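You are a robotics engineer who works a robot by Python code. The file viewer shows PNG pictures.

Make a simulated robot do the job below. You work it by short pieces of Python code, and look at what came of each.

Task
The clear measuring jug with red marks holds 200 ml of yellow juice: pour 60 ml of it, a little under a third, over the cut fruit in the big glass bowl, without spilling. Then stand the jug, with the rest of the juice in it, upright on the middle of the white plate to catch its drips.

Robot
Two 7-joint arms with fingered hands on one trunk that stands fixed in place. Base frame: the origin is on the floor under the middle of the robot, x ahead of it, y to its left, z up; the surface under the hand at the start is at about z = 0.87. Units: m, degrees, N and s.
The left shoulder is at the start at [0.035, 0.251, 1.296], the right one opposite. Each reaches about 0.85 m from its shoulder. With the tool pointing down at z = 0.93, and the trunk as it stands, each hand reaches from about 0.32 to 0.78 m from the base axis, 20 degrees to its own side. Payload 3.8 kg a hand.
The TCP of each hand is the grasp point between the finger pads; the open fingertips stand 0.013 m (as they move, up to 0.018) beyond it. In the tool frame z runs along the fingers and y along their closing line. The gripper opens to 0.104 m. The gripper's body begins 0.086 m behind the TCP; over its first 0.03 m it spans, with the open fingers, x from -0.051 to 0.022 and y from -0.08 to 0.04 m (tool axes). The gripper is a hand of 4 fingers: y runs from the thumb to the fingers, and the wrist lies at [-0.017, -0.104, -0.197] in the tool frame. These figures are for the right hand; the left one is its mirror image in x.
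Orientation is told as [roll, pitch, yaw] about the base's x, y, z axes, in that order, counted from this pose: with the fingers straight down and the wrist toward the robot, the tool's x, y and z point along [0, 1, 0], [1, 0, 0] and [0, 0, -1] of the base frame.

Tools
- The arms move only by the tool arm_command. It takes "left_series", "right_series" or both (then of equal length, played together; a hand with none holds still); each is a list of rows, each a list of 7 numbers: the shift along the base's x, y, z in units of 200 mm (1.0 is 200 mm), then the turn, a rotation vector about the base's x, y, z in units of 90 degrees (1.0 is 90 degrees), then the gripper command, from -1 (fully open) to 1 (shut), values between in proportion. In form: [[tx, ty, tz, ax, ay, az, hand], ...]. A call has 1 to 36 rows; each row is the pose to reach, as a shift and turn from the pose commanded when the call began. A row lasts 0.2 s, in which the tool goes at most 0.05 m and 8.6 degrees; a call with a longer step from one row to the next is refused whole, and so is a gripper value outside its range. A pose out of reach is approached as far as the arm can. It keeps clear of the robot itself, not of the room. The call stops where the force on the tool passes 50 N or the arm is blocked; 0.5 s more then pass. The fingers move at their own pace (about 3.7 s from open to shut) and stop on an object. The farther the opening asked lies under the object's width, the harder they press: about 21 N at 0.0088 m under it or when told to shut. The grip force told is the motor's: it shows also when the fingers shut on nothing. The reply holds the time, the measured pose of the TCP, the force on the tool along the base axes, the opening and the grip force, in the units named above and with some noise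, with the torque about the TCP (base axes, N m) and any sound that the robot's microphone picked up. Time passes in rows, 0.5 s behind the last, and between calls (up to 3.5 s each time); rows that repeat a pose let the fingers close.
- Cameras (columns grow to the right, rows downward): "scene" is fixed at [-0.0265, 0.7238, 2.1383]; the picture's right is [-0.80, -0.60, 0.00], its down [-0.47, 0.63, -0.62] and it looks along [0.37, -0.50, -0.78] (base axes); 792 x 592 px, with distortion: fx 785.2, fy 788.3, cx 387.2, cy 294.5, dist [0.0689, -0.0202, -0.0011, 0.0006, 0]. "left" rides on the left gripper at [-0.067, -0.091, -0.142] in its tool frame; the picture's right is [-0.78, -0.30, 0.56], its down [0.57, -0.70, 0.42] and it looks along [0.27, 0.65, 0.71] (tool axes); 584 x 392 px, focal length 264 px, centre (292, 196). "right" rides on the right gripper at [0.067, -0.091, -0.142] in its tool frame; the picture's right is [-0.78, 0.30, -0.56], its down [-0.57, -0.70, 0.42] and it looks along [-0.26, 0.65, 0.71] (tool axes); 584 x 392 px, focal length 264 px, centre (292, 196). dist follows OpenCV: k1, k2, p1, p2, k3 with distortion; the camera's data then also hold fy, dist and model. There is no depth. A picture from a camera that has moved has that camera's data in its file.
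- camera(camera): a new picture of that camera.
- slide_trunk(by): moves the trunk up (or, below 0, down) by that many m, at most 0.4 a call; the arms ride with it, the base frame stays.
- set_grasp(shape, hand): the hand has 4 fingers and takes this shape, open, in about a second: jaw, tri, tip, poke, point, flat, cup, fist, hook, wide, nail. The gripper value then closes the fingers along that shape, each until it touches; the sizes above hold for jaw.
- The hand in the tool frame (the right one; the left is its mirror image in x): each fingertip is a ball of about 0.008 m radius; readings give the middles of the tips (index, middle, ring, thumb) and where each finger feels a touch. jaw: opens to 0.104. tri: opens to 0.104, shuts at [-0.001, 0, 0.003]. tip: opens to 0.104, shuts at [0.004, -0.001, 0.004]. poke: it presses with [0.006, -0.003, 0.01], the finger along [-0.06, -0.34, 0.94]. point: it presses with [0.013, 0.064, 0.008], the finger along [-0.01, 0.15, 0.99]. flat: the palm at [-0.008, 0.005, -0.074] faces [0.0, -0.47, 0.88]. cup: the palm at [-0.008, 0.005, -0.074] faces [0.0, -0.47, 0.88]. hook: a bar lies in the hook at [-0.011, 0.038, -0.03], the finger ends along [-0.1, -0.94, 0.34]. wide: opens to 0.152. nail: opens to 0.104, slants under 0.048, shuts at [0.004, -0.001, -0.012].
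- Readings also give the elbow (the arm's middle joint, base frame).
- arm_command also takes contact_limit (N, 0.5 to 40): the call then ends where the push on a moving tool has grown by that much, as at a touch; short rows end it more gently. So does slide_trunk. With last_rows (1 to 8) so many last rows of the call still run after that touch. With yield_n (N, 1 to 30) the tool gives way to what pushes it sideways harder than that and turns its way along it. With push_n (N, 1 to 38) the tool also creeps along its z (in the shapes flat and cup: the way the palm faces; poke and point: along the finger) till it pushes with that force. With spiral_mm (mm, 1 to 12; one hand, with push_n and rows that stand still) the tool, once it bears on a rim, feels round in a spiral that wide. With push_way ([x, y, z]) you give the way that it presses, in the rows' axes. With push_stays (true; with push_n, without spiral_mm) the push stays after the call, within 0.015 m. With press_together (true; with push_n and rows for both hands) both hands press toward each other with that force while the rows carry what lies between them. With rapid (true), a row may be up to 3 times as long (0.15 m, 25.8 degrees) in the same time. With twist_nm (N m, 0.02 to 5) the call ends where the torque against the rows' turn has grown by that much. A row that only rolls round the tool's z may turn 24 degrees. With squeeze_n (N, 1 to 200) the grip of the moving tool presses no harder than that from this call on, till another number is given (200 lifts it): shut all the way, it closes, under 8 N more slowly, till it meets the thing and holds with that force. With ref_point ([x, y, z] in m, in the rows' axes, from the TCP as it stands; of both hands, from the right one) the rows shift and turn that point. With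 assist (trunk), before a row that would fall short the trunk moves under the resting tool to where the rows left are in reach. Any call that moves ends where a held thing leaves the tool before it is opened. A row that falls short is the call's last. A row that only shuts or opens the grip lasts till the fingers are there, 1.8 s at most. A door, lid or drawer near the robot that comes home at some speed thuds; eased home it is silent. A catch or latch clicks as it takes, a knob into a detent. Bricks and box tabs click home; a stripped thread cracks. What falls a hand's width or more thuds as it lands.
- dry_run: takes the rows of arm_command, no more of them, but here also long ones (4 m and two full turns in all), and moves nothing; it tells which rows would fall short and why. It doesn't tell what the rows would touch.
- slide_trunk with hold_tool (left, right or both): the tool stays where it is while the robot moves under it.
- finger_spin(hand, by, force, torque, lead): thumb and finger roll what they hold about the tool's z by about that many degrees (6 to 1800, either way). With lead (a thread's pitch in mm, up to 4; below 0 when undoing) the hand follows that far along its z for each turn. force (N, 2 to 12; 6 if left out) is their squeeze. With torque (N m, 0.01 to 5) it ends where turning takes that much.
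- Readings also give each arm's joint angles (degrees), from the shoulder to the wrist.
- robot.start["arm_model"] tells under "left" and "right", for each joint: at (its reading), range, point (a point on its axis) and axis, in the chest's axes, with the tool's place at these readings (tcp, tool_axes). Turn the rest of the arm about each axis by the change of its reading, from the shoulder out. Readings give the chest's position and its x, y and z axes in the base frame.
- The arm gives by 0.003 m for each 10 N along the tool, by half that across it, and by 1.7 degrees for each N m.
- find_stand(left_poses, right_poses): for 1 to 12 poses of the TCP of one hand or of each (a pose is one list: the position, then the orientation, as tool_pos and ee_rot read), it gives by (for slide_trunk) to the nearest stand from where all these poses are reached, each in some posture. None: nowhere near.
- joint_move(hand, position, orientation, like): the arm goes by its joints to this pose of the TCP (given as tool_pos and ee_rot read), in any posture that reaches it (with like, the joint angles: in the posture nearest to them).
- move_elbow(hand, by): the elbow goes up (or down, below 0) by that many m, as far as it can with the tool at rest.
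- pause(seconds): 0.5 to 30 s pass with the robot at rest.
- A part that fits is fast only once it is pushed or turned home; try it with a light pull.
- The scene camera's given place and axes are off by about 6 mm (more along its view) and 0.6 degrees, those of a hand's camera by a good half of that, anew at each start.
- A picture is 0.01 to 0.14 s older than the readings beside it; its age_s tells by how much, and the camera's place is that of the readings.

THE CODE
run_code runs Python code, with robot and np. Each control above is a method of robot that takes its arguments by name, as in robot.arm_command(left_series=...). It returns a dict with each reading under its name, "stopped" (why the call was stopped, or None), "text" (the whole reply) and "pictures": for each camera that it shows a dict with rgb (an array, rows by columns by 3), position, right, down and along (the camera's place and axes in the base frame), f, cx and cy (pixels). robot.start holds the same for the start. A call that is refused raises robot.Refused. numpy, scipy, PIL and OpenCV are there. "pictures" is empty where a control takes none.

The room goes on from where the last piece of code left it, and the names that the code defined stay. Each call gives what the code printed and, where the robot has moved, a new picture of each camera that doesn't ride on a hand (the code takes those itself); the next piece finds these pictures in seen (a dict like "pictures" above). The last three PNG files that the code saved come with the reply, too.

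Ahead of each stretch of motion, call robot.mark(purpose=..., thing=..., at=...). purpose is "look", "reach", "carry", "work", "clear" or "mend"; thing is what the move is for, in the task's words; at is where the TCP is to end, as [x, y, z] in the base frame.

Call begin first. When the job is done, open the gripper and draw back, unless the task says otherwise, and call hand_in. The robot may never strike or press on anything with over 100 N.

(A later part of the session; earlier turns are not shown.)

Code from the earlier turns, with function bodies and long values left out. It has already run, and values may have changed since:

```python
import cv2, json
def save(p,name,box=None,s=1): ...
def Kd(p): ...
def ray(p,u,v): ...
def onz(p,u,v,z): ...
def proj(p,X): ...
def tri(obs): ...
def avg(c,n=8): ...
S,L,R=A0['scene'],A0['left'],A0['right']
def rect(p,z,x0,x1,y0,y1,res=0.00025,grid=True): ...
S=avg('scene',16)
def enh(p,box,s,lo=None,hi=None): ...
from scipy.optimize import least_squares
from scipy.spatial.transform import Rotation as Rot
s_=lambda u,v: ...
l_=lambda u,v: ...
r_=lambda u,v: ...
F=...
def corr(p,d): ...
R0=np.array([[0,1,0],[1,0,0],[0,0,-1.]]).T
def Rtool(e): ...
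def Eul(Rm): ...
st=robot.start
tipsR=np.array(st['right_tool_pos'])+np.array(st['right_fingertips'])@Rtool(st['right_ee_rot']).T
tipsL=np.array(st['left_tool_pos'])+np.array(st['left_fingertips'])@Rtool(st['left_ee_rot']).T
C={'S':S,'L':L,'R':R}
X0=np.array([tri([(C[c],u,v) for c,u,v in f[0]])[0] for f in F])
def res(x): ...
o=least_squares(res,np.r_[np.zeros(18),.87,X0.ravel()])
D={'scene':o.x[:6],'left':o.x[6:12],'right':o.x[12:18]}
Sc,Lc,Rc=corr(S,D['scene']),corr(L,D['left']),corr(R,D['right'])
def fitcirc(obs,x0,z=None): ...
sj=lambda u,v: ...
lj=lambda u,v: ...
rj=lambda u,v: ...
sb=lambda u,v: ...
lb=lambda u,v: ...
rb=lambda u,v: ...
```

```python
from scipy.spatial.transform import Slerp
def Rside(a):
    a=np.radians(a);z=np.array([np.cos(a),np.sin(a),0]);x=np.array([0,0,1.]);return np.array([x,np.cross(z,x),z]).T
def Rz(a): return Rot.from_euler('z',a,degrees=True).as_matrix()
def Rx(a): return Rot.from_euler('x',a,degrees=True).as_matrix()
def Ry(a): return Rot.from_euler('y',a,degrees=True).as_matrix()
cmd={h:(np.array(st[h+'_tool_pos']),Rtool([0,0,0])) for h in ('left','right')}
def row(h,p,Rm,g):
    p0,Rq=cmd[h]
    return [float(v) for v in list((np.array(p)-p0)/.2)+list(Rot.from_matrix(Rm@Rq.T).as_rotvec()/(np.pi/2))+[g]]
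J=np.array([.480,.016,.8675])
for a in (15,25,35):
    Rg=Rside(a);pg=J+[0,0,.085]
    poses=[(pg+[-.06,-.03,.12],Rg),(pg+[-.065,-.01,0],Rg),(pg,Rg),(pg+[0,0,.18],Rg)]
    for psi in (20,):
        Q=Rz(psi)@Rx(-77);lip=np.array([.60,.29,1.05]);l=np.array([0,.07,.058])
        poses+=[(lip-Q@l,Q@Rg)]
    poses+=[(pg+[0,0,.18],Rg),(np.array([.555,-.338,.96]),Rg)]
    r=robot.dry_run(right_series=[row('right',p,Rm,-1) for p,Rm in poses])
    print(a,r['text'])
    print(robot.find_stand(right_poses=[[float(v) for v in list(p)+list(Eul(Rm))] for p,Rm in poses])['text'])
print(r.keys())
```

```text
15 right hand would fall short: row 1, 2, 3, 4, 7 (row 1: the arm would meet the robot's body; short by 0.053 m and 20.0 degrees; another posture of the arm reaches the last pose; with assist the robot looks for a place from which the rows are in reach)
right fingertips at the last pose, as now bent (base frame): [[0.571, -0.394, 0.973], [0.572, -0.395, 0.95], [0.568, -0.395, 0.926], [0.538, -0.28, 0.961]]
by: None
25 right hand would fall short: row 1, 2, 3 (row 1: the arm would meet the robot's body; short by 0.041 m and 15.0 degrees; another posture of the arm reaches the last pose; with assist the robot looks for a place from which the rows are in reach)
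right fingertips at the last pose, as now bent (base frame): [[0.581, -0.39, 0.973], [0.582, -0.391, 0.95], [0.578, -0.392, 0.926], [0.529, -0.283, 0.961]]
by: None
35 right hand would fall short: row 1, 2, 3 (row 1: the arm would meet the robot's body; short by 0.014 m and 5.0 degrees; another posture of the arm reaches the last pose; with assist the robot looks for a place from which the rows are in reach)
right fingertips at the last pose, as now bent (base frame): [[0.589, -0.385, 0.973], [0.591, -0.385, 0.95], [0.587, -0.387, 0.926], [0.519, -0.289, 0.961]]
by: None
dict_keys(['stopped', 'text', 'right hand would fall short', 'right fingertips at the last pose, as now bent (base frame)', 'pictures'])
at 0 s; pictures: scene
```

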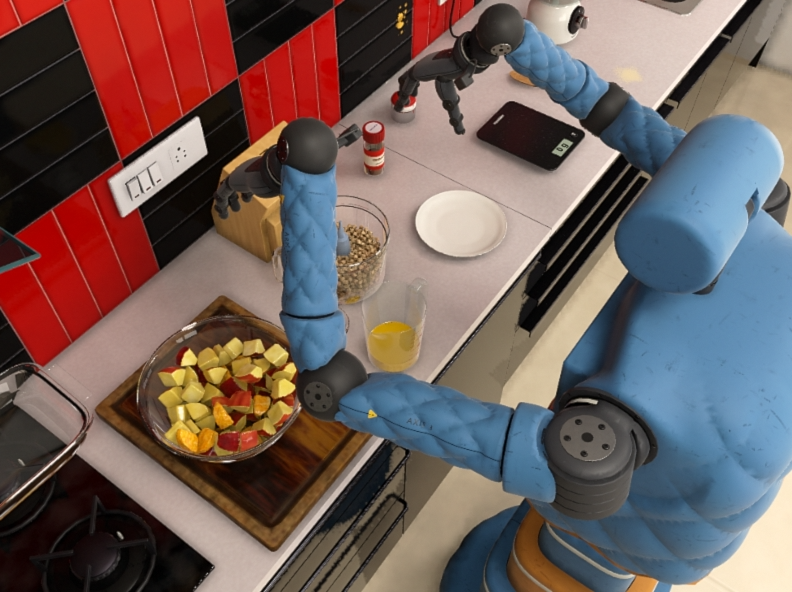

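```python
import time
def fs(poses,h='right'):
    return robot.find_stand(**{h+'_poses':[[float(v) for v in list(p)+list(Eul(Rm))] for p,Rm in poses]})['text']
def dr(poses,h='right',g=-1):
    r=robot.dry_run(**{h+'_series':[row(h,p,Rm,g) for p,Rm in poses]})
    return r['text'].split('\n')[0]
t=time.time()
pg=J+[0,0,.085]
print(Eul(Rside(25)))
for a in (15,25,35,45,60,90):
    for back in (0,.03,.06):
        p=pg+[-back,0,0]
        print(a,back,fs([(p,Rside(a))]),'|',dr([(pg+[0,-.1,.2],Rside(a+15)),(p,Rside(a))]))
print(time.time()-t)
```

```text
[ 90.   0. -65.]
15 0 by: -0.2 | right hand would fall short: row 2 (row 2: joint 7 at its end (1 is at the shoulder); short by 0.05 m and 3.0 degrees; the last pose is in reach with the trunk moved by -0.1 m; with assist the robot looks for a place from which the rows are in reach)
15 0.03 by: None | right hand would fall short: row 2 (row 2: joint 7 at its end (1 is at the shoulder); short by 0.049 m and 3.0 degrees; the last pose is in reach with the trunk moved by -0.1 m; with assist the robot looks for a place from which the rows are in reach)
15 0.06 by: None | right hand would fall short: row 2 (row 2: joint 7 at its end (1 is at the shoulder); short by 0.047 m and 3.0 degrees; no clear posture reaches the last pose from here; it does with the tool turned by [-4.0, 14.0, 0.0] degrees about the base axes; with assist the robot looks for a place from which the rows are in reach)
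25 0 by: 0.0 | right hand would fall short: row 2 (row 2: joint 7 at its end (1 is at the shoulder); short by 0.033 m and 3.0 degrees; another posture of the arm reaches the last pose; with assist the robot looks for a place from which the rows are in reach)
25 0.03 by: 0.0 | right hand would fall short: row 2 (row 2: joint 7 at its end (1 is at the shoulder); short by 0.039 m and 3.0 degrees; another posture of the arm reaches the last pose; with assist the robot looks for a place from which the rows are in reach)
25 0.06 by: 0.0 | right hand would fall short: row 2 (row 2: joint 7 at its end (1 is at the shoulder); short by 0.04 m and 3.0 degrees; another posture of the arm reaches the last pose; with assist the robot looks for a place from which the rows are in reach)
35 0 by: 0.0 | right hand would fall short: row 2 (row 2: joint 7 at its end (1 is at the shoulder); short by 0.029 m and 2.0 degrees; another posture of the arm reaches the last pose; with assist the robot looks for a place from which the rows are in reach)
35 0.03 by: 0.0 | right hand would fall short: row 2 (row 2: joint 7 at its end (1 is at the shoulder); short by 0.031 m and 2.0 degrees; another posture of the arm reaches the last pose; with assist the robot looks for a place from which the rows are in reach)
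35 0.06 by: 0.0 | right hand would fall short: row 2 (row 2: joint 7 at its end (1 is at the shoulder); short by 0.025 m and 2.0 degrees; another posture of the arm reaches the last pose; with assist the robot looks for a place from which the rows are in reach)
45 0 by: -0.2 | right hand would fall short: row 2 (row 2: joint 7 at its end (1 is at the shoulder); short by 0.02 m and 1.0 degrees; another posture of the arm reaches the last pose; with assist the robot looks for a place from which the rows are in reach)
45 0.03 by: -0.1 | right hand would fall short: row 2 (row 2: joint 7 at its end (1 is at the shoulder); short by 0.022 m and 2.0 degrees; another posture of the arm reaches the last pose; with assist the robot looks for a place from which the rows are in reach)
45 0.06 by: 0.1 | right hand would fall short: row 2 (row 2: joint 7 at its end (1 is at the shoulder); short by 0.028 m and 2.0 degrees; another posture of the arm reaches the last pose; with assist the robot looks for a place from which the rows are in reach)
60 0 by: 0.0 | every row is in reach
60 0.03 by: 0.0 | every row is in reach
60 0.06 by: 0.0 | every row is in reach
90 0 by: 0.0 | every row is in reach
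90 0.03 by: 0.0 | every row is in reach
90 0.06 by: 0.0 | every row is in reach
16.238545179367065
at 0 s; pictures: scene
```

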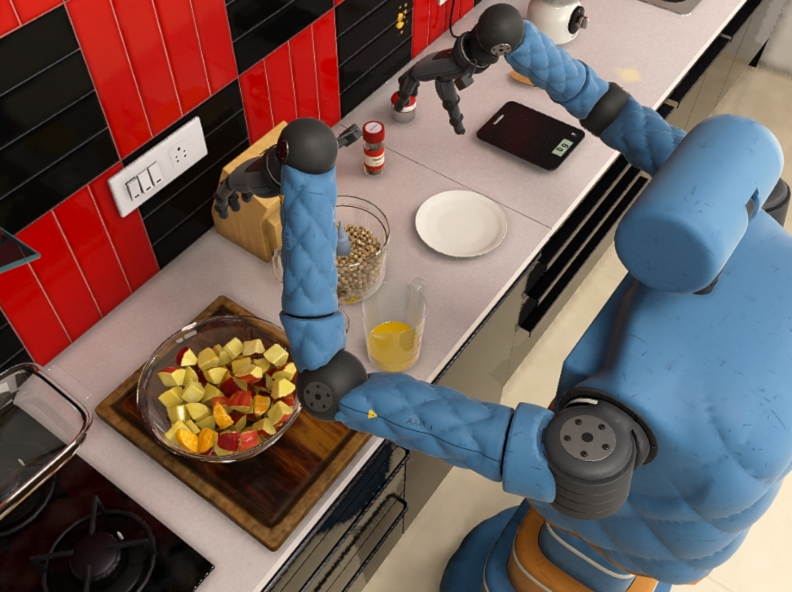

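```python
AM=robot.start['arm_model']
chest=[np.array(st['chest position']),np.array(st['chest axes']).T]
def fk(h,q,ch=None):
    ch=ch or chest
    m=AM[h];Rm=np.eye(3);t=np.zeros(3);pts=[]
    for i in range(7):
        a=np.array(m['axis'][i]);a=a/np.linalg.norm(a);p=np.array(m['point'][i])
        pts.append(ch[0]+ch[1]@(Rm@p+t))
        Ri=cv2.Rodrigues(a*np.radians(q[i]-m['at'][i]))[0]
        t=t+Rm@(p-Ri@p);Rm=Rm@Ri
    return ch[0]+ch[1]@(Rm@np.array(m['tcp'])+t),ch[1]@Rm@np.array(m['tool_axes']).T,np.array(pts)
def ik(h,p,Rm,q0,q3=None,ch=None):
    def rs(q):
        a,b,_=fk(h,q,ch)
        return np.r_[(a-p)*1000,cv2.Rodrigues(b@Rm.T)[0].ravel()*300,(q[2]-q3) if q3 is not None else (q-q0)*.003]
    o=least_squares(rs,np.array(q0,float));return o.x,o.cost
q0=np.array(st['right_joint angles'])
for dz in (0,-.1,-.2):
  ch=[chest[0]+[0,0,dz],chest[1]]
  for a,back in ((25,0),(25,.06),(35,0)):
    q=np.array([40,10,-60,70,40,-90,150.])
    for q3 in (-50,-60,-70,-80,-90):
        q,c=ik('right',pg+[-back,0,0],Rside(a),q,q3,ch)
        print(dz,a,back,np.round(q),round(c,2),np.round(fk('right',q,ch)[2][[3,5]].ravel(),3))
```

```text
0 25 0 [  5.  -5. -50.  82. -92. -62. 182.] 0.0 [ 0.069 -0.2    0.976  0.258  0.028  0.936]
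0 25 0 [ 12.  -0. -60.  82. -83. -71. 183.] 0.0 [ 0.103 -0.225  0.979  0.258  0.028  0.936]
0 25 0 [ 19.   3. -70.  82. -74. -80. 185.] 0.0 [ 0.138 -0.242  0.987  0.258  0.028  0.936]
0 25 0 [ 27.   5. -80.  82. -65. -88. 188.] 0.0 [ 0.173 -0.252  1.001  0.258  0.028  0.936]
0 25 0 [ 34.   6. -90.  82. -57. -95. 191.] 0.0 [ 0.206 -0.255  1.019  0.258  0.028  0.936]
0 25 0.06 [  -6.   -5.  -50.   90. -100.  -62.  182.] 0.0 [ 0.01  -0.202  0.975  0.198  0.028  0.936]
0 25 0.06 [  2.   1. -60.  90. -90. -72. 181.] 0.0 [ 0.049 -0.229  0.972  0.198  0.028  0.936]
0 25 0.06 [ 10.   4. -70.  90. -81. -81. 182.] 0.0 [ 0.09  -0.248  0.975  0.198  0.028  0.936]
0 25 0.06 [ 18.   7. -80.  90. -73. -90. 184.] 0.0 [ 0.13  -0.26   0.985  0.198  0.028  0.936]
0 25 0.06 [ 27.   7. -90.  90. -64. -99. 187.] 0.0 [ 0.169 -0.263  1.     0.198  0.028  0.936]
0 35 0 [  5.   2. -50.  88. -88. -52. 182.] 0.0 [ 0.067 -0.237  0.972  0.259 -0.011  0.936]
0 35 0 [ 12.   7. -60.  88. -80. -61. 183.] 0.0 [ 0.102 -0.262  0.978  0.259 -0.011  0.936]
0 35 0 [ 19.  10. -70.  88. -73. -70. 185.] 0.0 [ 0.137 -0.279  0.988  0.259 -0.011  0.936]
0 35 0 [ 27.  12. -80.  88. -66. -77. 188.] 0.0 [ 0.172 -0.289  1.003  0.259 -0.011  0.936]
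0 35 0 [ 34.  13. -90.  88. -58. -85. 192.] 0.0 [ 0.205 -0.293  1.022  0.259 -0.011  0.936]
-0.1 25 0 [  5.  -6. -50. 101. -83. -63. 161.] 0.0 [ 0.069 -0.197  0.877  0.258  0.028  0.936]
-0.1 25 0 [ 14.   1. -60. 101. -74. -75. 163.] 0.0 [ 0.117 -0.231  0.882  0.258  0.028  0.936]
-0.1 25 0 [ 24.   5. -70. 101. -67. -86. 167.] 0.0 [ 0.163 -0.254  0.897  0.258  0.028  0.936]
-0.1 25 0 [ 33.   8. -80. 101. -58. -95. 172.] 0.0 [ 0.207 -0.267  0.92   0.258  0.028  0.936]
-0.1 25 0 [  43.    9.  -90.  101.  -50. -103.  178.] 0.0 [ 0.246 -0.271  0.949  0.258  0.028  0.936]
-0.1 25 0.06 [ -8.  -8. -50. 108. -93. -59. 161.] 0.0 [-0.004 -0.186  0.88   0.198  0.028  0.936]
-0.1 25 0.06 [  3.   0. -60. 108. -84. -73. 161.] 0.0 [ 0.052 -0.226  0.872  0.198  0.028  0.936]
-0.1 25 0.06 [ 13.   5. -70. 108. -76. -85. 163.] 0.0 [ 0.107 -0.252  0.879  0.198  0.028  0.936]
-0.1 25 0.06 [ 24.   8. -80. 108. -68. -97. 167.] 0.0 [ 0.159 -0.266  0.895  0.198  0.028  0.936]
-0.1 25 0.06 [  34.    9.  -90.  108.  -60. -107.  172.] 0.0 [ 0.207 -0.271  0.92   0.198  0.028  0.936]
-0.1 35 0 [  6.   2. -50. 107. -73. -55. 158.] 0.0 [ 0.074 -0.237  0.873  0.259 -0.011  0.936]
-0.1 35 0 [ 15.   8. -60. 107. -67. -66. 163.] 0.0 [ 0.121 -0.271  0.883  0.259 -0.011  0.936]
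-0.1 35 0 [ 24.  12. -70. 107. -62. -76. 168.] 0.0 [ 0.165 -0.293  0.901  0.259 -0.011  0.936]
-0.1 35 0 [ 34.  15. -80. 107. -56. -85. 173.] 0.0 [ 0.206 -0.305  0.925  0.259 -0.011  0.936]
-0.1 35 0 [ 43.  16. -90. 107. -49. -93. 179.] 0.0 [ 0.244 -0.309  0.953  0.259 -0.011  0.936]
-0.2 25 0 [  9. -10. -50. 114. -74. -67. 141.] 0.0 [ 0.091 -0.17   0.786  0.258  0.028  0.936]
-0.2 25 0 [ 22.  -2. -60. 114. -66. -83. 146.] 0.0 [ 0.156 -0.216  0.796  0.258  0.028  0.936]
-0.2 25 0 [ 34.   4. -70. 114. -58. -95. 153.] 0.0 [ 0.212 -0.246  0.823  0.258  0.028  0.936]
-0.2 25 0 [  45.    7.  -80.  114.  -49. -106.  161.] 0.0 [ 0.26  -0.262  0.861  0.258  0.028  0.936]
-0.2 25 0 [  57.    8.  -90.  114.  -39. -114.  170.] 0.0 [ 0.299 -0.267  0.906  0.258  0.028  0.936]
-0.2 25 0.06 [-11. -17. -50. 121. -88. -55. 138.] 0.0 [-0.013 -0.133  0.797  0.198  0.028  0.936]
-0.2 25 0.06 [  6.  -6. -60. 121. -78. -76. 141.] 0.0 [ 0.073 -0.194  0.778  0.198  0.028  0.936]
-0.2 25 0.06 [ 21.   1. -70. 121. -70. -93. 146.] 0.0 [ 0.148 -0.23   0.792  0.198  0.028  0.936]
-0.2 25 0.06 [  35.    5.  -80.  121.  -62. -107.  152.] 0.0 [ 0.213 -0.249  0.823  0.198  0.028  0.936]
-0.2 25 0.06 [  48.    6.  -90.  121.  -51. -119.  161.] 0.0 [ 0.267 -0.255  0.868  0.198  0.028  0.936]
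-0.2 35 0 [ 12.  -2. -50. 119. -61. -64. 138.] 0.0 [ 0.106 -0.216  0.78   0.259 -0.011  0.936]
-0.2 35 0 [ 23.   6. -60. 119. -56. -77. 146.] 0.0 [ 0.165 -0.26   0.798  0.259 -0.011  0.936]
-0.2 35 0 [ 35.  11. -70. 119. -50. -87. 154.] 0.0 [ 0.216 -0.287  0.828  0.259 -0.011  0.936]
-0.2 35 0 [ 46.  14. -80. 119. -44. -96. 163.] 0.0 [ 0.26  -0.302  0.866  0.259 -0.011  0.936]
-0.2 35 0 [  57.   15.  -90.  119.  -37. -104.  172.] 0.0 [ 0.296 -0.307  0.91   0.259 -0.011  0.936]
at 0 s; pictures: none, as the robot has not moved
```

```python
r=robot.camera(camera='right');print(r.keys(),r['text'])
r=robot.pause(seconds=3);print(r['text']);print({k:v for k,v in r.items() if 'force' in k or 'torque' in k})
```

```text
dict_keys(['stopped', 'text', 'taken', 'pictures']) taken
time: 3.0
left_tool_pos: [0.5869, 0.1814, 1.3103]
left_ee_rot: [0.0, 0.1, 0.0]
left_contact_force: [-0.6, 0.6, 1.0]
left_mean force: [0.02, -0.01, -0.13]
left_ft_torque: [0.0, 0.01, -0.01]
left_width: 0.1037
left_finger_force: 0.1
left_shape: jaw
left_fingertips: [[-0.0115, 0.059, 0.0028], [0.0116, 0.0607, 0.0042], [0.0352, 0.0596, -0.0005], [0.0001, -0.0603, 0.0009]]
left_joint angles: [84.1, 17.7, -32.3, 86.2, 38.2, -115.7, 32.8]
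left_elbow: [0.3475, 0.3317, 1.2782]
right_tool_pos: [0.5638, -0.1981, 1.2608]
right_ee_rot: [0.0, 0.1, 0.0]
right_contact_force: [-0.9, -0.9, -0.5]
right_mean force: [0.22, -0.09, -0.16]
right_ft_torque: [-0.01, 0.0, -0.01]
right_width: 0.1037
right_finger_force: 0.0
right_shape: jaw
right_fingertips: [[0.0117, 0.0593, 0.0033], [-0.011, 0.0604, 0.0037], [-0.0349, 0.0584, 0.0003], [0.0004, -0.0601, 0.0007]]
right_joint angles: [80.6, 29.8, -41.5, 98.3, 49.5, -109.6, 42.8]
right_elbow: [0.3226, -0.395, 1.2606]
trunk travel left (down, up): [-0.446, 0.31]
chest position: [0.0206, -0.0004, 1.2944]
chest axes: [[0.999, 0.0, -0.0449], [0.0, 1.0, 0.0002], [0.0449, -0.0002, 0.999]]
{'left_contact_force': [-0.6, 0.6, 1.0], 'left_mean force': [0.02, -0.01, -0.13], 'left_ft_torque': [0.0, 0.01, -0.01], 'left_finger_force': 0.1, 'right_contact_force': [-0.9, -0.9, -0.5], 'right_mean force': [0.22, -0.09, -0.16], 'right_ft_torque': [-0.01, 0.0, -0.01], 'right_finger_force': 0.0}
at 3 s; pictures: scene
```

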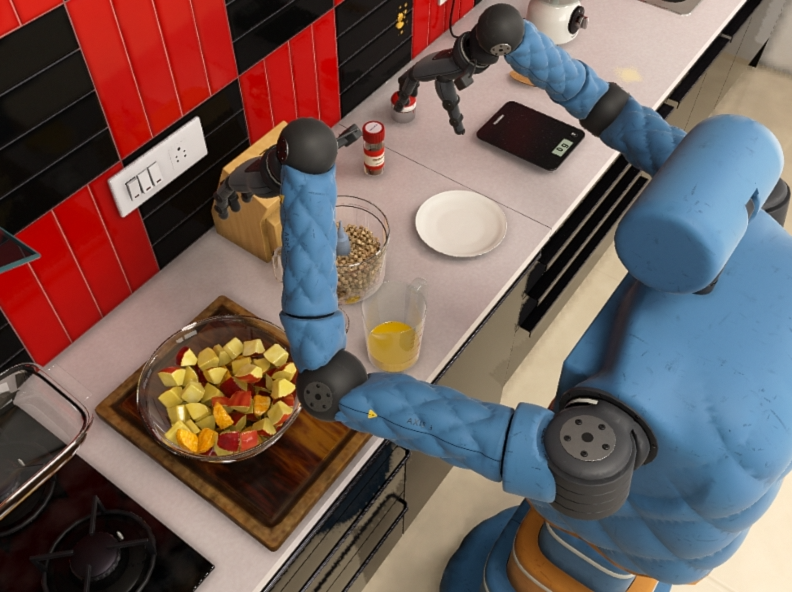

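```python
def brief(r,h='right'):
    print('t',r.get('time'),'stop',r['stopped'],{k[len(h)+1:]:v for k,v in r.items() if k.startswith(h+'_')},{k:v for k,v in r.items() if not k.startswith(('left_','right_')) and k not in('text','pictures','stopped','time')})
robot.mark(purpose='reach',thing='measuring jug',at=[.48,.016,.955])
r=robot.set_grasp(shape='wide',hand='right');brief(r)
r=robot.slide_trunk(by=-.12);print(r['text'])
last=r
R1=corr(avg('right',4),D['right']);save(R1,'r.png',s=2)
```

```text
t 3.9 stop None {'tool_pos': [0.5638, -0.1981, 1.2608], 'ee_rot': [0.0, 0.1, 0.0], 'contact_force': [0.8, -0.1, 0.2], 'ft_torque': [0.0, -0.02, -0.03], 'width': 0.1494, 'finger_force': 0.1, 'shape': 'wide', 'fingertips': [[0.0149, 0.0816, -0.0124], [-0.0109, 0.0805, -0.0113], [-0.0367, 0.0794, -0.0126], [-0.0005, -0.0836, -0.0131]], 'joint angles': [80.6, 29.8, -41.5, 98.3, 49.5, -109.6, 42.8], 'elbow': [0.3226, -0.395, 1.2606]} {'trunk travel left (down, up)': [-0.446, 0.31], 'chest position': [0.0206, -0.0004, 1.2944], 'chest axes': [[0.999, 0.0, -0.0449], [0.0, 1.0, 0.0002], [0.0449, -0.0002, 0.999]]}
time: 5.9
left_tool_pos: [0.586, 0.1816, 1.1904]
left_ee_rot: [0.0, 0.0, 0.0]
left_contact_force: [0.1, -0.4, 0.4]
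left_ft_torque: [0.0, -0.01, -0.02]
left_width: 0.1037
left_finger_force: 0.0
left_shape: jaw
left_fingertips: [[-0.0115, 0.059, 0.0028], [0.0116, 0.0607, 0.0042], [0.0352, 0.0596, -0.0005], [0.0001, -0.0603, 0.0009]]
left_joint angles: [90.0, 23.3, -38.0, 92.8, 47.3, -115.8, 40.5]
left_elbow: [0.3667, 0.3637, 1.1663]
right_tool_pos: [0.5615, -0.1993, 1.1415]
right_ee_rot: [0.0, 0.0, 0.0]
right_contact_force: [-0.2, -0.6, -0.4]
right_ft_torque: [0.01, -0.04, -0.01]
right_width: 0.1518
right_finger_force: 0.0
right_shape: wide
right_fingertips: [[0.015, 0.0831, -0.0147], [-0.0112, 0.0824, -0.0131], [-0.0366, 0.0843, -0.017], [-0.0005, -0.0836, -0.0131]]
right_joint angles: [81.1, 28.7, -36.0, 104.4, 47.8, -115.8, 43.4]
right_elbow: [0.3483, -0.3922, 1.1236]
trunk travel left (down, up): [-0.326, 0.43]
chest position: [0.0452, -0.0006, 1.1767]
chest axes: [[0.9937, 0.0, -0.1118], [0.0, 1.0, 0.0001], [0.1118, -0.0001, 0.9937]]
at 6 s; pictures: scene, r.png
```

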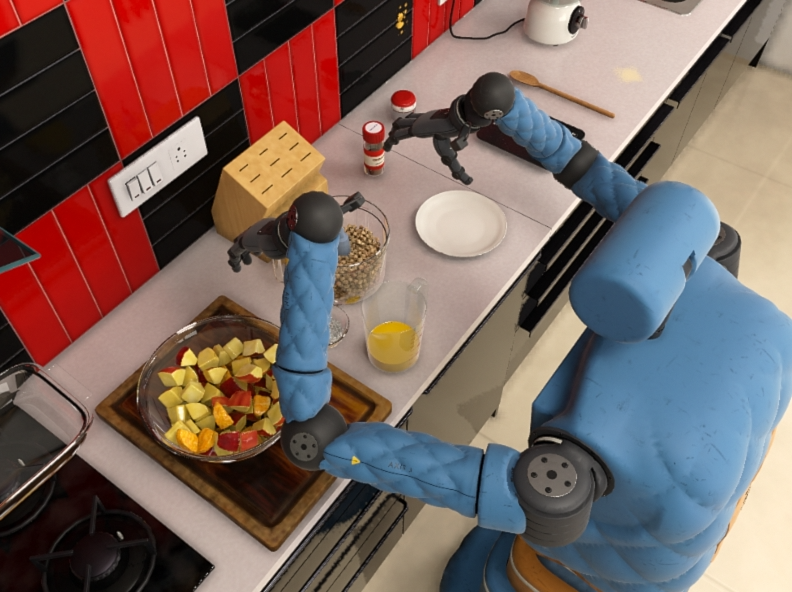

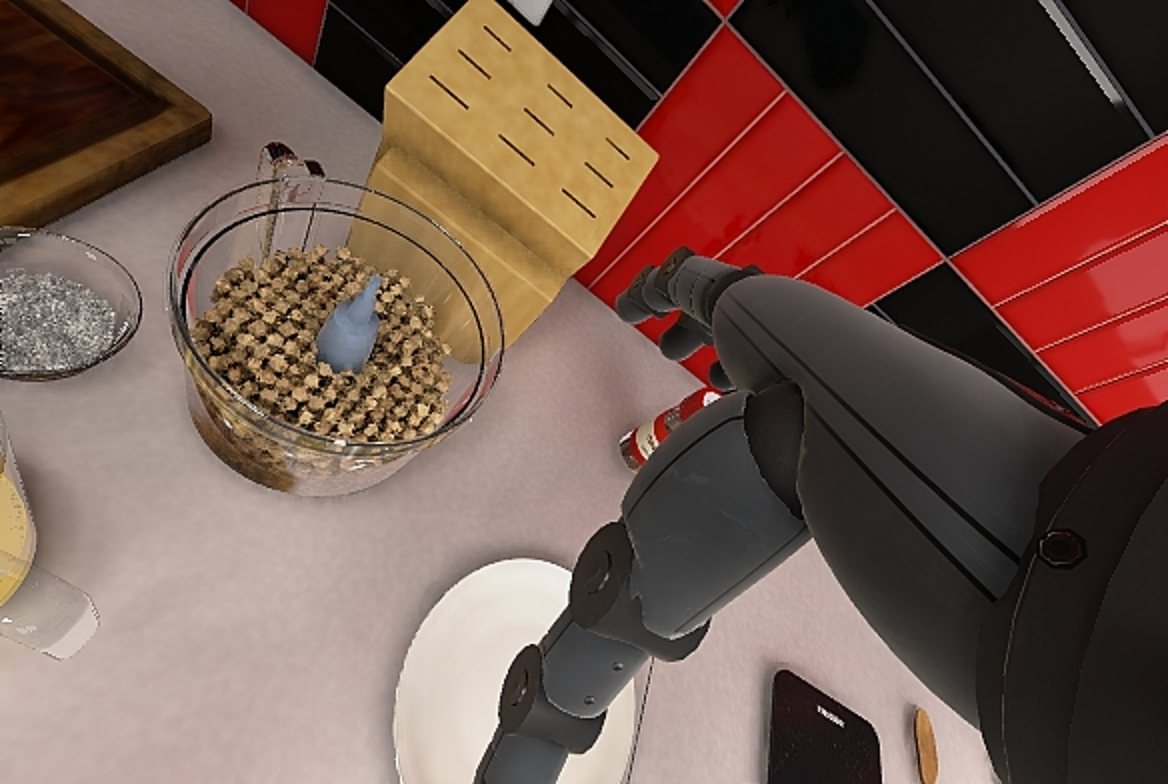

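```python
chest=[np.array(last['chest position']),np.array(last['chest axes']).T]
cmd={h:(np.array(last[h+'_tool_pos']),Rtool(last[h+'_ee_rot'])) for h in ('left','right')}
L1=corr(avg('left',4),D['left'])
CT={}
for h,p in (('right',R1),('left',L1)):
    CT[h]=(cmd[h][1].T@(p['position']-cmd[h][0]),cmd[h][1].T@np.array([p['right'],p['down'],p['along']]).T)
def camat(h,p,Rm):
    q=dict(R1 if h=='right' else L1);q['position']=p+Rm@CT[h][0];q['right'],q['down'],q['along']=(Rm@CT[h][1]).T;return q
th=np.linspace(0,2*np.pi,73)
def circ(c,r): return np.array(c)+np.stack([r*np.cos(th),r*np.sin(th),0*th],1)
JUG=[circ([0,0,0],.051),circ([0,0,.033],.05),circ([0,0,.143],.059),np.array([[0,-.059,.138],[0,-.1,.135],[0,-.1,.04]]),np.array([[-.02,.055,.143],[0,.07,.143],[.02,.055,.143]])]
def draw(p,curves,s=1,col=(0,255,0),box=None):
    im=cv2.resize(np.clip(p['rgb'],0,255).astype(np.uint8),None,fx=s,fy=s,interpolation=cv2.INTER_CUBIC)
    for c in curves:
        ok=(c-p['position'])@p['along']>.02
        if ok.sum()>1: cv2.polylines(im,[np.round((proj(p,c[ok])*s-.5)*16).astype(np.int32)],False,col,1,cv2.LINE_AA,4)
    if box: im=im[int(box[1]*s):int(box[3]*s),int(box[0]*s):int(box[2]*s)]
    return im
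cands=[(np.array([.44,-.09,1.08]),Ry(35)@Rx(-30)@Rside(25)),(np.array([.42,-.12,1.04]),Ry(30)@Rx(-20)@Rside(35)),
(np.array([.41,-.04,1.06]),Ry(35)@Rx(-10)@Rside(22)),(np.array([.39,-.03,1.0]),Ry(30)@Rside(22))]
ims=[draw(camat('right',p,Rm),[J+c for c in JUG]) for p,Rm in cands]
save(np.vstack([np.hstack(ims[:2]),np.hstack(ims[2:])]),'r.png');save(L1,'l.png',s=2)
pg=J+[0,0,.09]
for a in (20,25,30):
  for pit in (0,15):
    poses=[cands[1],(pg+[-.075,-.03,.02],Ry(pit+10)@Rside(a+3)),(pg+[-.058,0,0],Ry(pit)@Rside(a)),(pg+[-.03,0,0],Ry(pit/2)@Rside(a)),(pg,Rside(a))]
    print(a,pit,dr(poses))
```

```text
20 0 right hand would fall short: row 1, 2, 3, 4, 5 (row 1: joint 4 at its end (1 is at the shoulder); short by 0.063 m and 24.0 degrees; another posture of the arm reaches the last pose; with assist the robot looks for a place from which the rows are in reach)
20 15 right hand would fall short: row 1, 2, 3, 4, 5 (row 1: joint 4 at its end (1 is at the shoulder); short by 0.063 m and 24.0 degrees; another posture of the arm reaches the last pose; with assist the robot looks for a place from which the rows are in reach)
25 0 right hand would fall short: row 1, 2, 3, 4, 5 (row 1: joint 4 at its end (1 is at the shoulder); short by 0.063 m and 24.0 degrees; another posture of the arm reaches the last pose; with assist the robot looks for a place from which the rows are in reach)
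25 15 right hand would fall short: row 1, 2, 3, 4, 5 (row 1: joint 4 at its end (1 is at the shoulder); short by 0.063 m and 24.0 degrees; another posture of the arm reaches the last pose; with assist the robot looks for a place from which the rows are in reach)
30 0 right hand would fall short: row 1, 2, 3, 4, 5 (row 1: joint 4 at its end (1 is at the shoulder); short by 0.063 m and 24.0 degrees; another posture of the arm reaches the last pose; with assist the robot looks for a place from which the rows are in reach)
30 15 right hand would fall short: row 1, 2, 3, 4, 5 (row 1: joint 4 at its end (1 is at the shoulder); short by 0.063 m and 24.0 degrees; another posture of the arm reaches the last pose; with assist the robot looks for a place from which the rows are in reach)
at 6 s; pictures: scene, r.png, l.png
```

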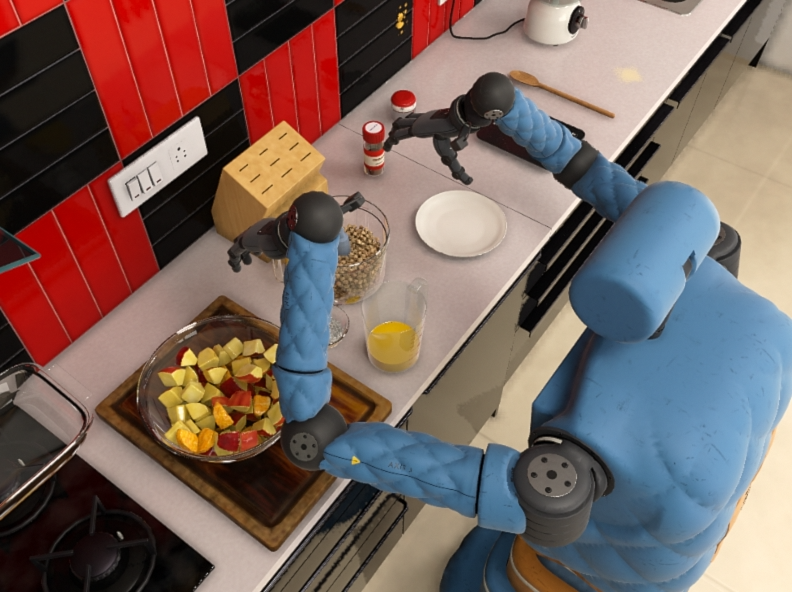

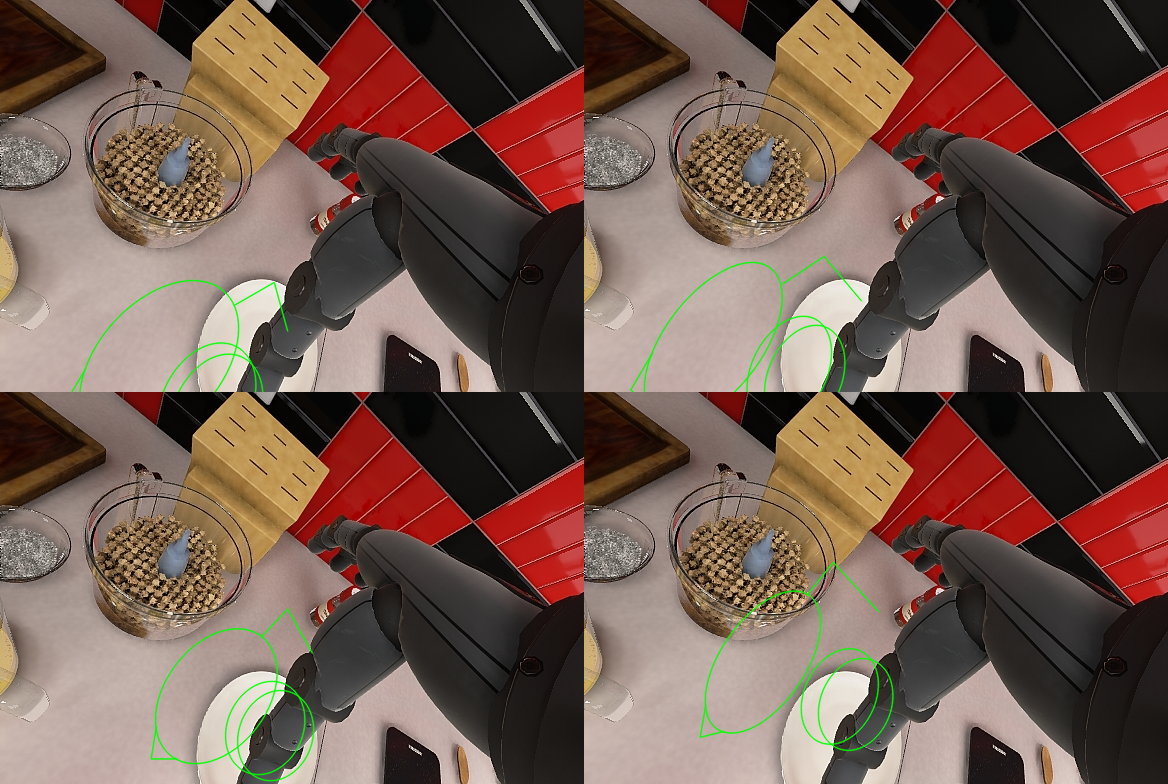

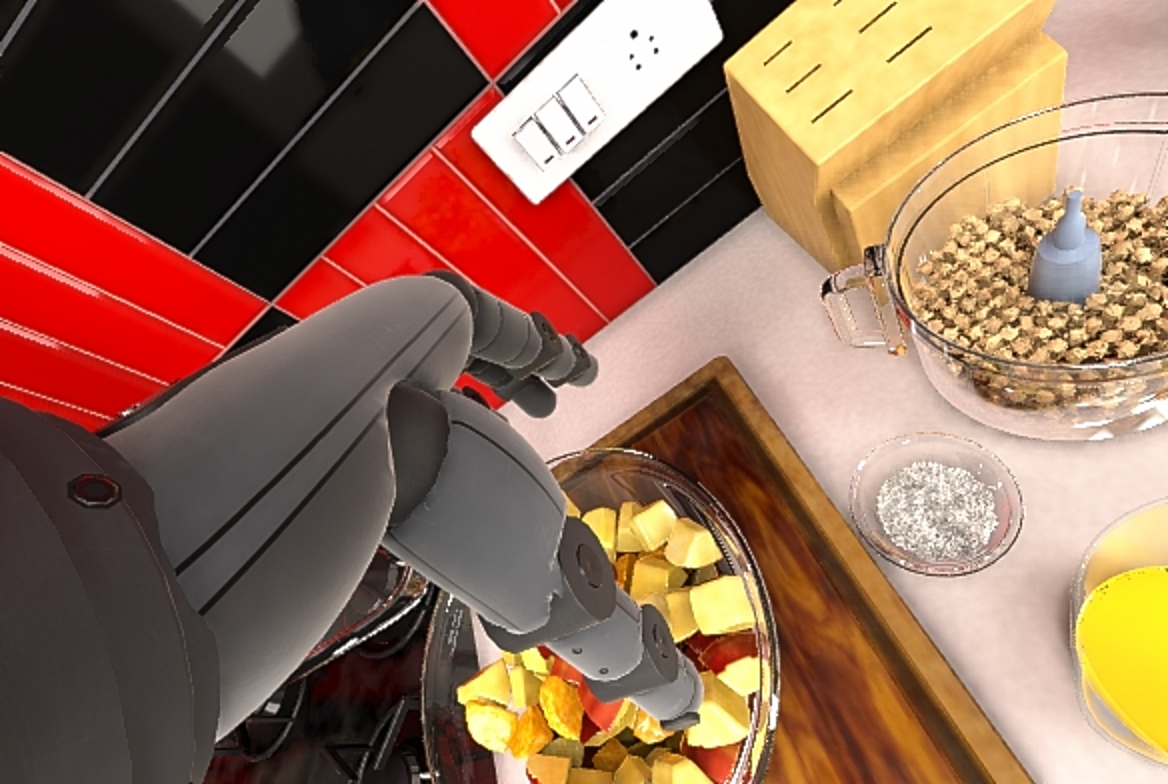

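```python
qn=np.array(last['right_joint angles'])
tipsW=np.array(last['right_fingertips'])
print(fk('right',qn)[0])
for a,back,pit in ((25,.06,0),(25,.06,10),(25,.075,10),(20,.06,10)):
  for q3 in (-70,-80):
    qe,c=ik('right',pg+[-back,0,0],Ry(pit)@Rside(a),[24,8,-80,108,-68,-97,167],q3)
    path=[fk('right',qn+(qe-qn)*s)[:2] for s in np.linspace(0,1,11)[1:]]
    print(a,back,pit,np.round(qe),dr(path+[(pg,Rside(25))]))
for s in np.linspace(0,1,11):
    p,Rm,pts=fk('right',qn+(qe-qn)*s);print(round(s,1),p,np.round(Eul(Rm)),pts[5],p+Rm@tipsW[2],p+Rm@tipsW[3])
```

```text
[ 0.5572 -0.1995  1.1463]
25 0.06 0 [ 13.   4. -70. 114. -80. -85. 158.] right hand would fall short: row 10 (row 10: the arm would meet the robot's body; short by 0.029 m and 7.0 degrees; another posture of the arm reaches the last pose; with assist the robot looks for a place from which the rows are in reach)
25 0.06 0 [ 25.   7. -80. 114. -72. -98. 161.] right hand would fall short: row 10 (row 10: the arm would meet the robot's body; short by 0.03 m and 7.0 degrees; another posture of the arm reaches the last pose; with assist the robot looks for a place from which the rows are in reach)
25 0.06 10 [ 16.   2. -70. 119. -69. -92. 148.] right hand would fall short: row 10, 11 (row 10: the arm would meet the robot's body; short by 0.039 m and 11.0 degrees; another posture of the arm reaches the last pose; with assist the robot looks for a place from which the rows are in reach)
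25 0.06 10 [  29.    6.  -80.  119.  -61. -106.  155.] right hand would fall short: row 10, 11 (row 10: the arm would meet the robot's body; short by 0.04 m and 11.0 degrees; another posture of the arm reaches the last pose; with assist the robot looks for a place from which the rows are in reach)
25 0.075 10 [ 12.   2. -70. 120. -73. -91. 147.] right hand would fall short: row 9, 10, 11 (row 9: the arm would meet the robot's body; short by 0.006 m and 2.0 degrees; another posture of the arm reaches the last pose; with assist the robot looks for a place from which the rows are in reach)
25 0.075 10 [  25.    5.  -80.  120.  -64. -105.  153.] right hand would fall short: row 9, 10, 11 (row 9: the arm would meet the robot's body; short by 0.005 m and 1.0 degrees; another posture of the arm reaches the last pose; with assist the robot looks for a place from which the rows are in reach)
20 0.06 10 [ 15.  -1. -70. 115. -73. -96. 148.] right hand would fall short: row 10, 11 (row 10: the arm would meet the robot's body; short by 0.035 m and 10.0 degrees; another posture of the arm reaches the last pose; with assist the robot looks for a place from which the rows are in reach)
20 0.06 10 [  29.    2.  -80.  115.  -63. -110.  154.] right hand would fall short: row 10, 11 (row 10: the arm would meet the robot's body; short by 0.036 m and 10.0 degrees; another posture of the arm reaches the last pose; with assist the robot looks for a place from which the rows are in reach)
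0.0 [ 0.5572 -0.1995  1.1463] [-0. -0.  0.] [ 0.4521 -0.2164  1.3425] [ 0.6415 -0.2361  1.1636] [ 0.4736 -0.2001  1.1591]
0.1 [ 0.5741 -0.184   1.0977] [  1.  -2. -12.] [ 0.4615 -0.1815  1.2904] [ 0.6484 -0.2373  1.1166] [ 0.4918 -0.1674  1.108 ]
0.2 [ 0.5841 -0.1674  1.0527] [  3.  -5. -22.] [ 0.4613 -0.1477  1.238 ] [ 0.6461 -0.2338  1.0748] [ 0.5056 -0.1363  1.0584]
0.3 [ 0.5873 -0.1492  1.0132] [  8.  -9. -32.] [ 0.4517 -0.1154  1.1872] [ 0.636 -0.225  1.038] [ 0.5143 -0.1064  1.013 ]
0.4 [ 0.5836 -0.1286  0.9802] [ 14. -13. -40.] [ 0.4335 -0.0849  1.1395] [ 0.6192 -0.2111  1.006 ] [ 0.5171 -0.0766  0.9743]
0.5 [ 0.573  -0.1054  0.955 ] [ 23. -15. -48.] [ 0.4073 -0.0564  1.0962] [ 0.5966 -0.1926  0.9786] [ 0.5132 -0.0464  0.9444]
0.6 [ 0.5554 -0.08    0.938 ] [ 33. -16. -56.] [ 0.3743 -0.0303  1.0586] [ 0.5692 -0.1707  0.9559] [ 0.5021 -0.0155  0.9252]
0.7 [ 0.5309 -0.0533  0.9299] [ 45. -15. -62.] [ 0.3357 -0.0067  1.0275] [ 0.5376 -0.1462  0.938 ] [0.4832 0.0155 0.9175]
0.8 [ 0.4996 -0.0271  0.9306] [ 57. -11. -67.] [0.2928 0.0141 1.0037] [ 0.5027 -0.1203  0.9254] [0.4562 0.045  0.9218]
0.9 [ 0.4623 -0.0032  0.9401] [ 69.  -5. -69.] [0.2471 0.032  0.9875] [ 0.4653 -0.0942  0.9189] [0.4214 0.0708 0.9377]
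1.0 [0.42   0.016  0.9575] [ 81.   3. -70.] [0.2    0.0469 0.9792] [ 0.4263 -0.069   0.9192] [0.3796 0.0901 0.9641]
at 6 s; pictures: scene
```

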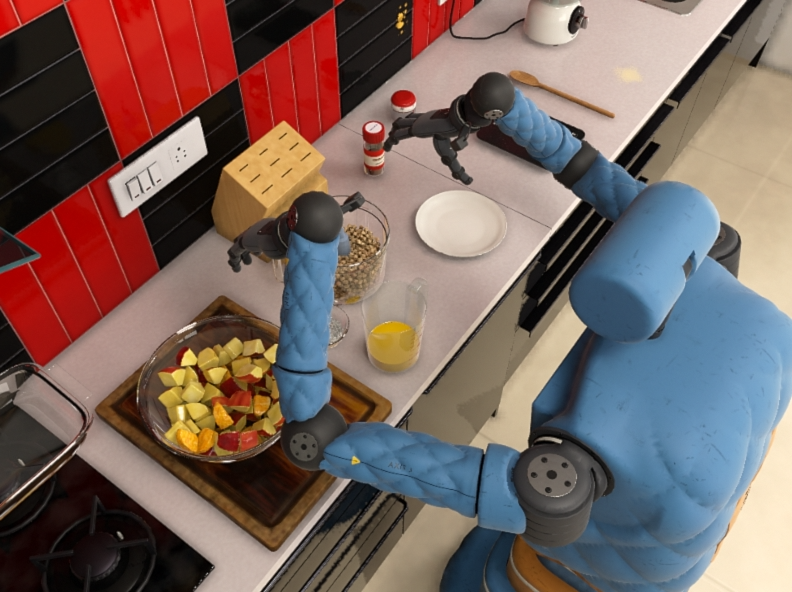

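```python
WR=np.array([-.017,-.104,-.197])
pre=[(np.array([.56,-.12,1.08]),Rtool([25,-15,-45])),(np.array([.51,-.02,1.07]),Rtool([65,-10,-65]))]
def entry(a,pit,xt,yt=-.058,zt=.946):
    Rm=Ry(pit)@Rside(a);return np.array([xt,yt,zt])-Rm@np.array([-.011,.076,-.006]),Rm
for a in (25,20,15,10,5,0):
  for pit in (0,20):
    e=entry(a,pit,.452)
    poses=pre+[(e[0]+[.02,0,.1],e[1]),(e[0]+[0,0,.06],e[1]),e,entry((a+25)/2,pit/2,.48),(pg,Rside(25))]
    print(a,pit,e[0],e[0]+e[1]@WR,dr(poses)[:200])
```

```text
25 0 [0.4253 0.0134 0.957 ] [0.2028 0.0244 0.94  ] right hand would fall short: row 2, 3, 4, 5, 6, 7 (row 2: joint 6, 7 at its end (1 is at the shoulder); short by 0.035 m and 12.0 degrees; another posture of the arm reaches the last pose; with assist
25 20 [0.4307 0.0134 0.9655] [0.2158 0.0244 1.0256] right hand would fall short: row 2, 3, 4, 5, 6, 7 (row 2: joint 6, 7 at its end (1 is at the shoulder); short by 0.035 m and 12.0 degrees; another posture of the arm reaches the last pose; with assist
20 0 [0.4316 0.0155 0.957 ] [0.211  0.0458 0.94  ] right hand would fall short: row 2, 3, 4, 5, 6, 7 (row 2: joint 6, 7 at its end (1 is at the shoulder); short by 0.035 m and 12.0 degrees; another posture of the arm reaches the last pose; with assist
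20 20 [0.4366 0.0155 0.9633] [0.2234 0.0458 1.0228] right hand would fall short: row 2, 3, 4, 5, 6, 7 (row 2: joint 6, 7 at its end (1 is at the shoulder); short by 0.035 m and 12.0 degrees; another posture of the arm reaches the last pose; with assist
15 0 [0.4381 0.017  0.957 ] [0.2209 0.0664 0.94  ] right hand would fall short: row 2, 3, 4, 5, 6, 7 (row 2: joint 6, 7 at its end (1 is at the shoulder); short by 0.035 m and 12.0 degrees; another posture of the arm reaches the last pose; with assist
15 20 [0.4427 0.017  0.9611] [0.2328 0.0664 1.0194] right hand would fall short: row 2, 3, 4, 5, 6, 7 (row 2: joint 6, 7 at its end (1 is at the shoulder); short by 0.035 m and 12.0 degrees; another posture of the arm reaches the last pose; with assist
10 0 [0.4447 0.0179 0.957 ] [0.2326 0.0861 0.94  ] right hand would fall short: row 2, 3, 4, 5, 6, 7 (row 2: joint 6, 7 at its end (1 is at the shoulder); short by 0.035 m and 12.0 degrees; another posture of the arm reaches the last pose; with assist
10 20 [0.4489 0.0179 0.9588] [0.2438 0.0861 1.0154] right hand would fall short: row 2, 3, 4, 5, 6, 7 (row 2: joint 6, 7 at its end (1 is at the shoulder); short by 0.035 m and 12.0 degrees; another posture of the arm reaches the last pose; with assist
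5 0 [0.4514 0.0182 0.957 ] [0.246  0.1047 0.94  ] right hand would fall short: row 2, 3, 4, 5, 6, 7 (row 2: joint 6, 7 at its end (1 is at the shoulder); short by 0.035 m and 12.0 degrees; another posture of the arm reaches the last pose; with assist
5 20 [0.4552 0.0182 0.9566] [0.2564 0.1047 1.0108] right hand would fall short: row 2, 3, 4, 5, 6, 7 (row 2: joint 6, 7 at its end (1 is at the shoulder); short by 0.035 m and 12.0 degrees; another posture of the arm reaches the last pose; with assist
0 0 [0.458 0.018 0.957] [0.261 0.122 0.94 ] right hand would fall short: row 2, 3, 4, 5, 6, 7 (row 2: joint 6, 7 at its end (1 is at the shoulder); short by 0.035 m and 12.0 degrees; another posture of the arm reaches the last pose; with assist
0 20 [0.4614 0.018  0.9543] [0.2705 0.122  1.0057] right hand would fall short: row 2, 3, 4, 5, 6, 7 (row 2: joint 6, 7 at its end (1 is at the shoulder); short by 0.035 m and 12.0 degrees; another posture of the arm reaches the last pose; with assist
at 6 s; pictures: scene
```

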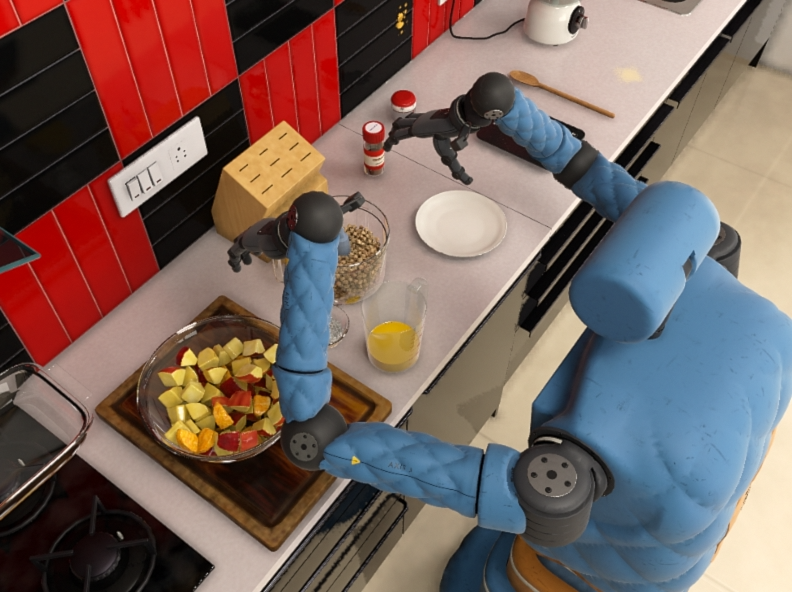

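```python
qg,c=ik('right',pg,Rside(25),[24,8,-80,108,-68,-97,167],-70);print(qg)
pre=[fk('right',qn+(qg-qn)*s)[:2] for s in np.linspace(0,1,7)[1:]]
print(dr(pre))
for a in (25,20,15,10,5,0):
  for pit in (0,20):
    e=entry(a,pit,.452)
    poses=pre+[entry((a+25)/2,pit/2,.48),e,(e[0]+[0,0,.06],e[1]),(e[0]+[.02,0,.1],e[1])]
    print(a,pit,np.round(e[0]+e[1]@WR,3),dr(poses)[28:160])
print('lift+pour')
Rg=Rside(25)
for psi in (0,15,30):
    Q=Rz(psi)@Rx(-77);lip=np.array([.60,.29,1.05]);l=np.array([0,.07,.053])
    print(psi,dr(pre+[(pg+[0,0,.06],Rg),(pg+[.04,.02,.15],Rz(psi/2)@Rg),(np.array([.6,.2,1.13]),Rz(psi)@Rx(-30)@Rg),(lip-Q@l,Q@Rg)])[:160])
print('hook')
for a in (70,90):
  for psi in (-30,0,20):
    Rg=Rside(a);ph=np.array([.478,-.08,.955])-Rg@[-.011,.025,-.05]
    Q=Rz(psi)@Rx(-77);lip=np.array([.59,.28,1.05]);l=J+[0,.07,.143]-ph
    print(a,psi,dr([(ph+[0,-.05,.03],Rg),(ph,Rg),(ph+[.02,.02,.17],Rg),(lip-Q@l,Q@Rg)])[:200])
```

```text
[ 25.1872   5.0517 -70.     107.5481 -68.6175 -87.7046 161.5986]
every row is in reach
25 0 [0.203 0.024 0.94 ]  row 8, 9, 10 (row 8: the arm would meet the robot's body; short by 0.017 m and 0.0 degrees; the last pose is in reach with the trun
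25 20 [0.216 0.024 1.026]  row 8, 9, 10 (row 8: the arm would meet the robot's body; short by 0.026 m and 11.0 degrees; the last pose is in reach with the tru
20 0 [0.211 0.046 0.94 ]  row 8, 9, 10 (row 8: the arm would meet the robot's body; short by 0.008 m and 1.0 degrees; the last pose is in reach with the trun
20 20 [0.223 0.046 1.023]  row 8, 9, 10 (row 8: the arm would meet the robot's body; short by 0.021 m and 10.0 degrees; the last pose is in reach with the tru
15 0 [0.221 0.066 0.94 ]  row 9 (row 9: the arm would meet the robot's body; short by 0.039 m and 0.0 degrees; another posture of the arm reaches the last po
15 20 [0.233 0.066 1.019]  row 8, 9, 10 (row 8: the arm would meet the robot's body; short by 0.009 m and 5.0 degrees; the last pose is in reach with the trun
10 0 [0.233 0.086 0.94 ] 
10 20 [0.244 0.086 1.015]  row 9, 10 (row 9: the arm would meet the robot's body; short by 0.05 m and 0.0 degrees; the last pose is in reach with the trunk mo
5 0 [0.246 0.105 0.94 ] 
5 20 [0.256 0.105 1.011]  row 8, 9, 10 (row 8: the arm would meet the robot's body; short by 0.003 m and 3.0 degrees; the last pose is in reach with the trun
0 0 [0.261 0.122 0.94 ]  row 9, 10 (row 9: the arm would meet the robot's body; short by 0.058 m and 1.0 degrees; no clear posture reaches the last pose fro
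0 20 [0.27  0.122 1.006]  row 8, 9, 10 (row 8: the arm would meet the robot's body; short by 0.004 m and 6.0 degrees; the last pose is in reach with the trun
lift+pour
0 right hand would fall short: row 9, 10 (row 9: joint 2 at its end (1 is at the shoulder); short by 0.003 m and 0.0 degrees; no clear posture reaches the last po
15 every row is in reach
30 every row is in reach
hook
70 -30 right hand would fall short: row 4 (row 4: the arm would meet the other arm; short by 0.054 m and 19.0 degrees; no clear posture reaches the last pose from here; with assist the robot looks for a plac
70 0 right hand would fall short: row 4 (row 4: the arm would meet the other arm; short by 0.02 m and 6.0 degrees; the last pose is in reach with the trunk moved by 0.05 m; with assist the robot looks for 
70 20 every row is in reach
90 -30 right hand would fall short: row 4 (row 4: the arm would meet the other arm; short by 0.057 m and 19.0 degrees; no clear posture reaches the last pose from here; with assist the robot looks for a plac
90 0 right hand would fall short: row 4 (row 4: the arm would meet the other arm; short by 0.036 m and 12.0 degrees; the last pose is in reach with the trunk moved by 0.05 m; with assist the robot looks fo
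90 20 right hand would fall short: row 4 (row 4: the arm would meet the other arm; short by 0.029 m and 9.0 degrees; the last pose is in reach with the trunk moved by 0.1 m; with assist the robot looks for
at 6 s; pictures: scene
```

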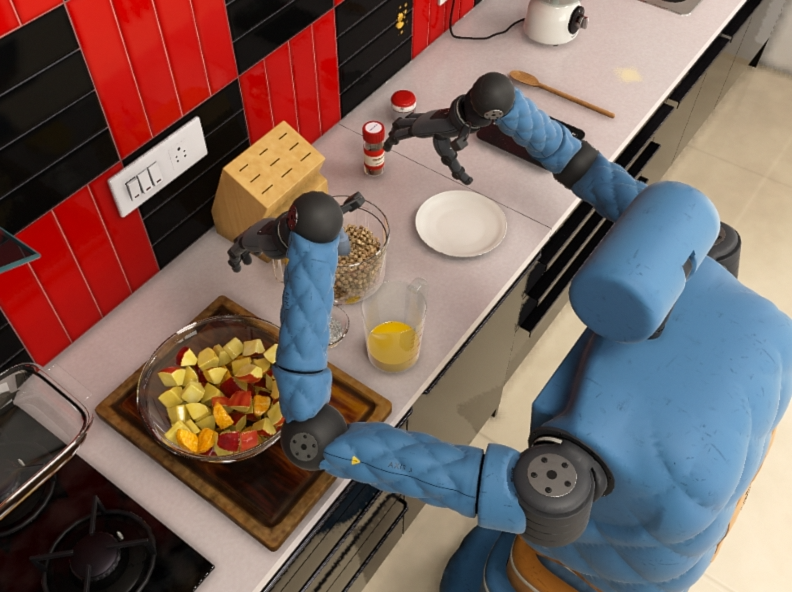

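```python
R1=corr(avg('right',12),D['right'])
a=rect(Rc,1.005,.44,.52,-.11,-.02,.000125);b=rect(R1,1.005,.44,.52,-.11,-.02,.000125)
save(np.clip((np.hstack([a,b]).astype(float)-110)*2.4,0,255),'r.png')
S1=corr(avg('scene',24),D['scene'])
g=S1['rgb'][268:350,392:440].astype(np.float32).mean(2)
g=cv2.resize(g,None,fx=14,fy=14,interpolation=cv2.INTER_CUBIC)
save(np.clip((g-135)*7,0,255),'s.png')
```

```text
at 6 s; pictures: r.png, s.png
```

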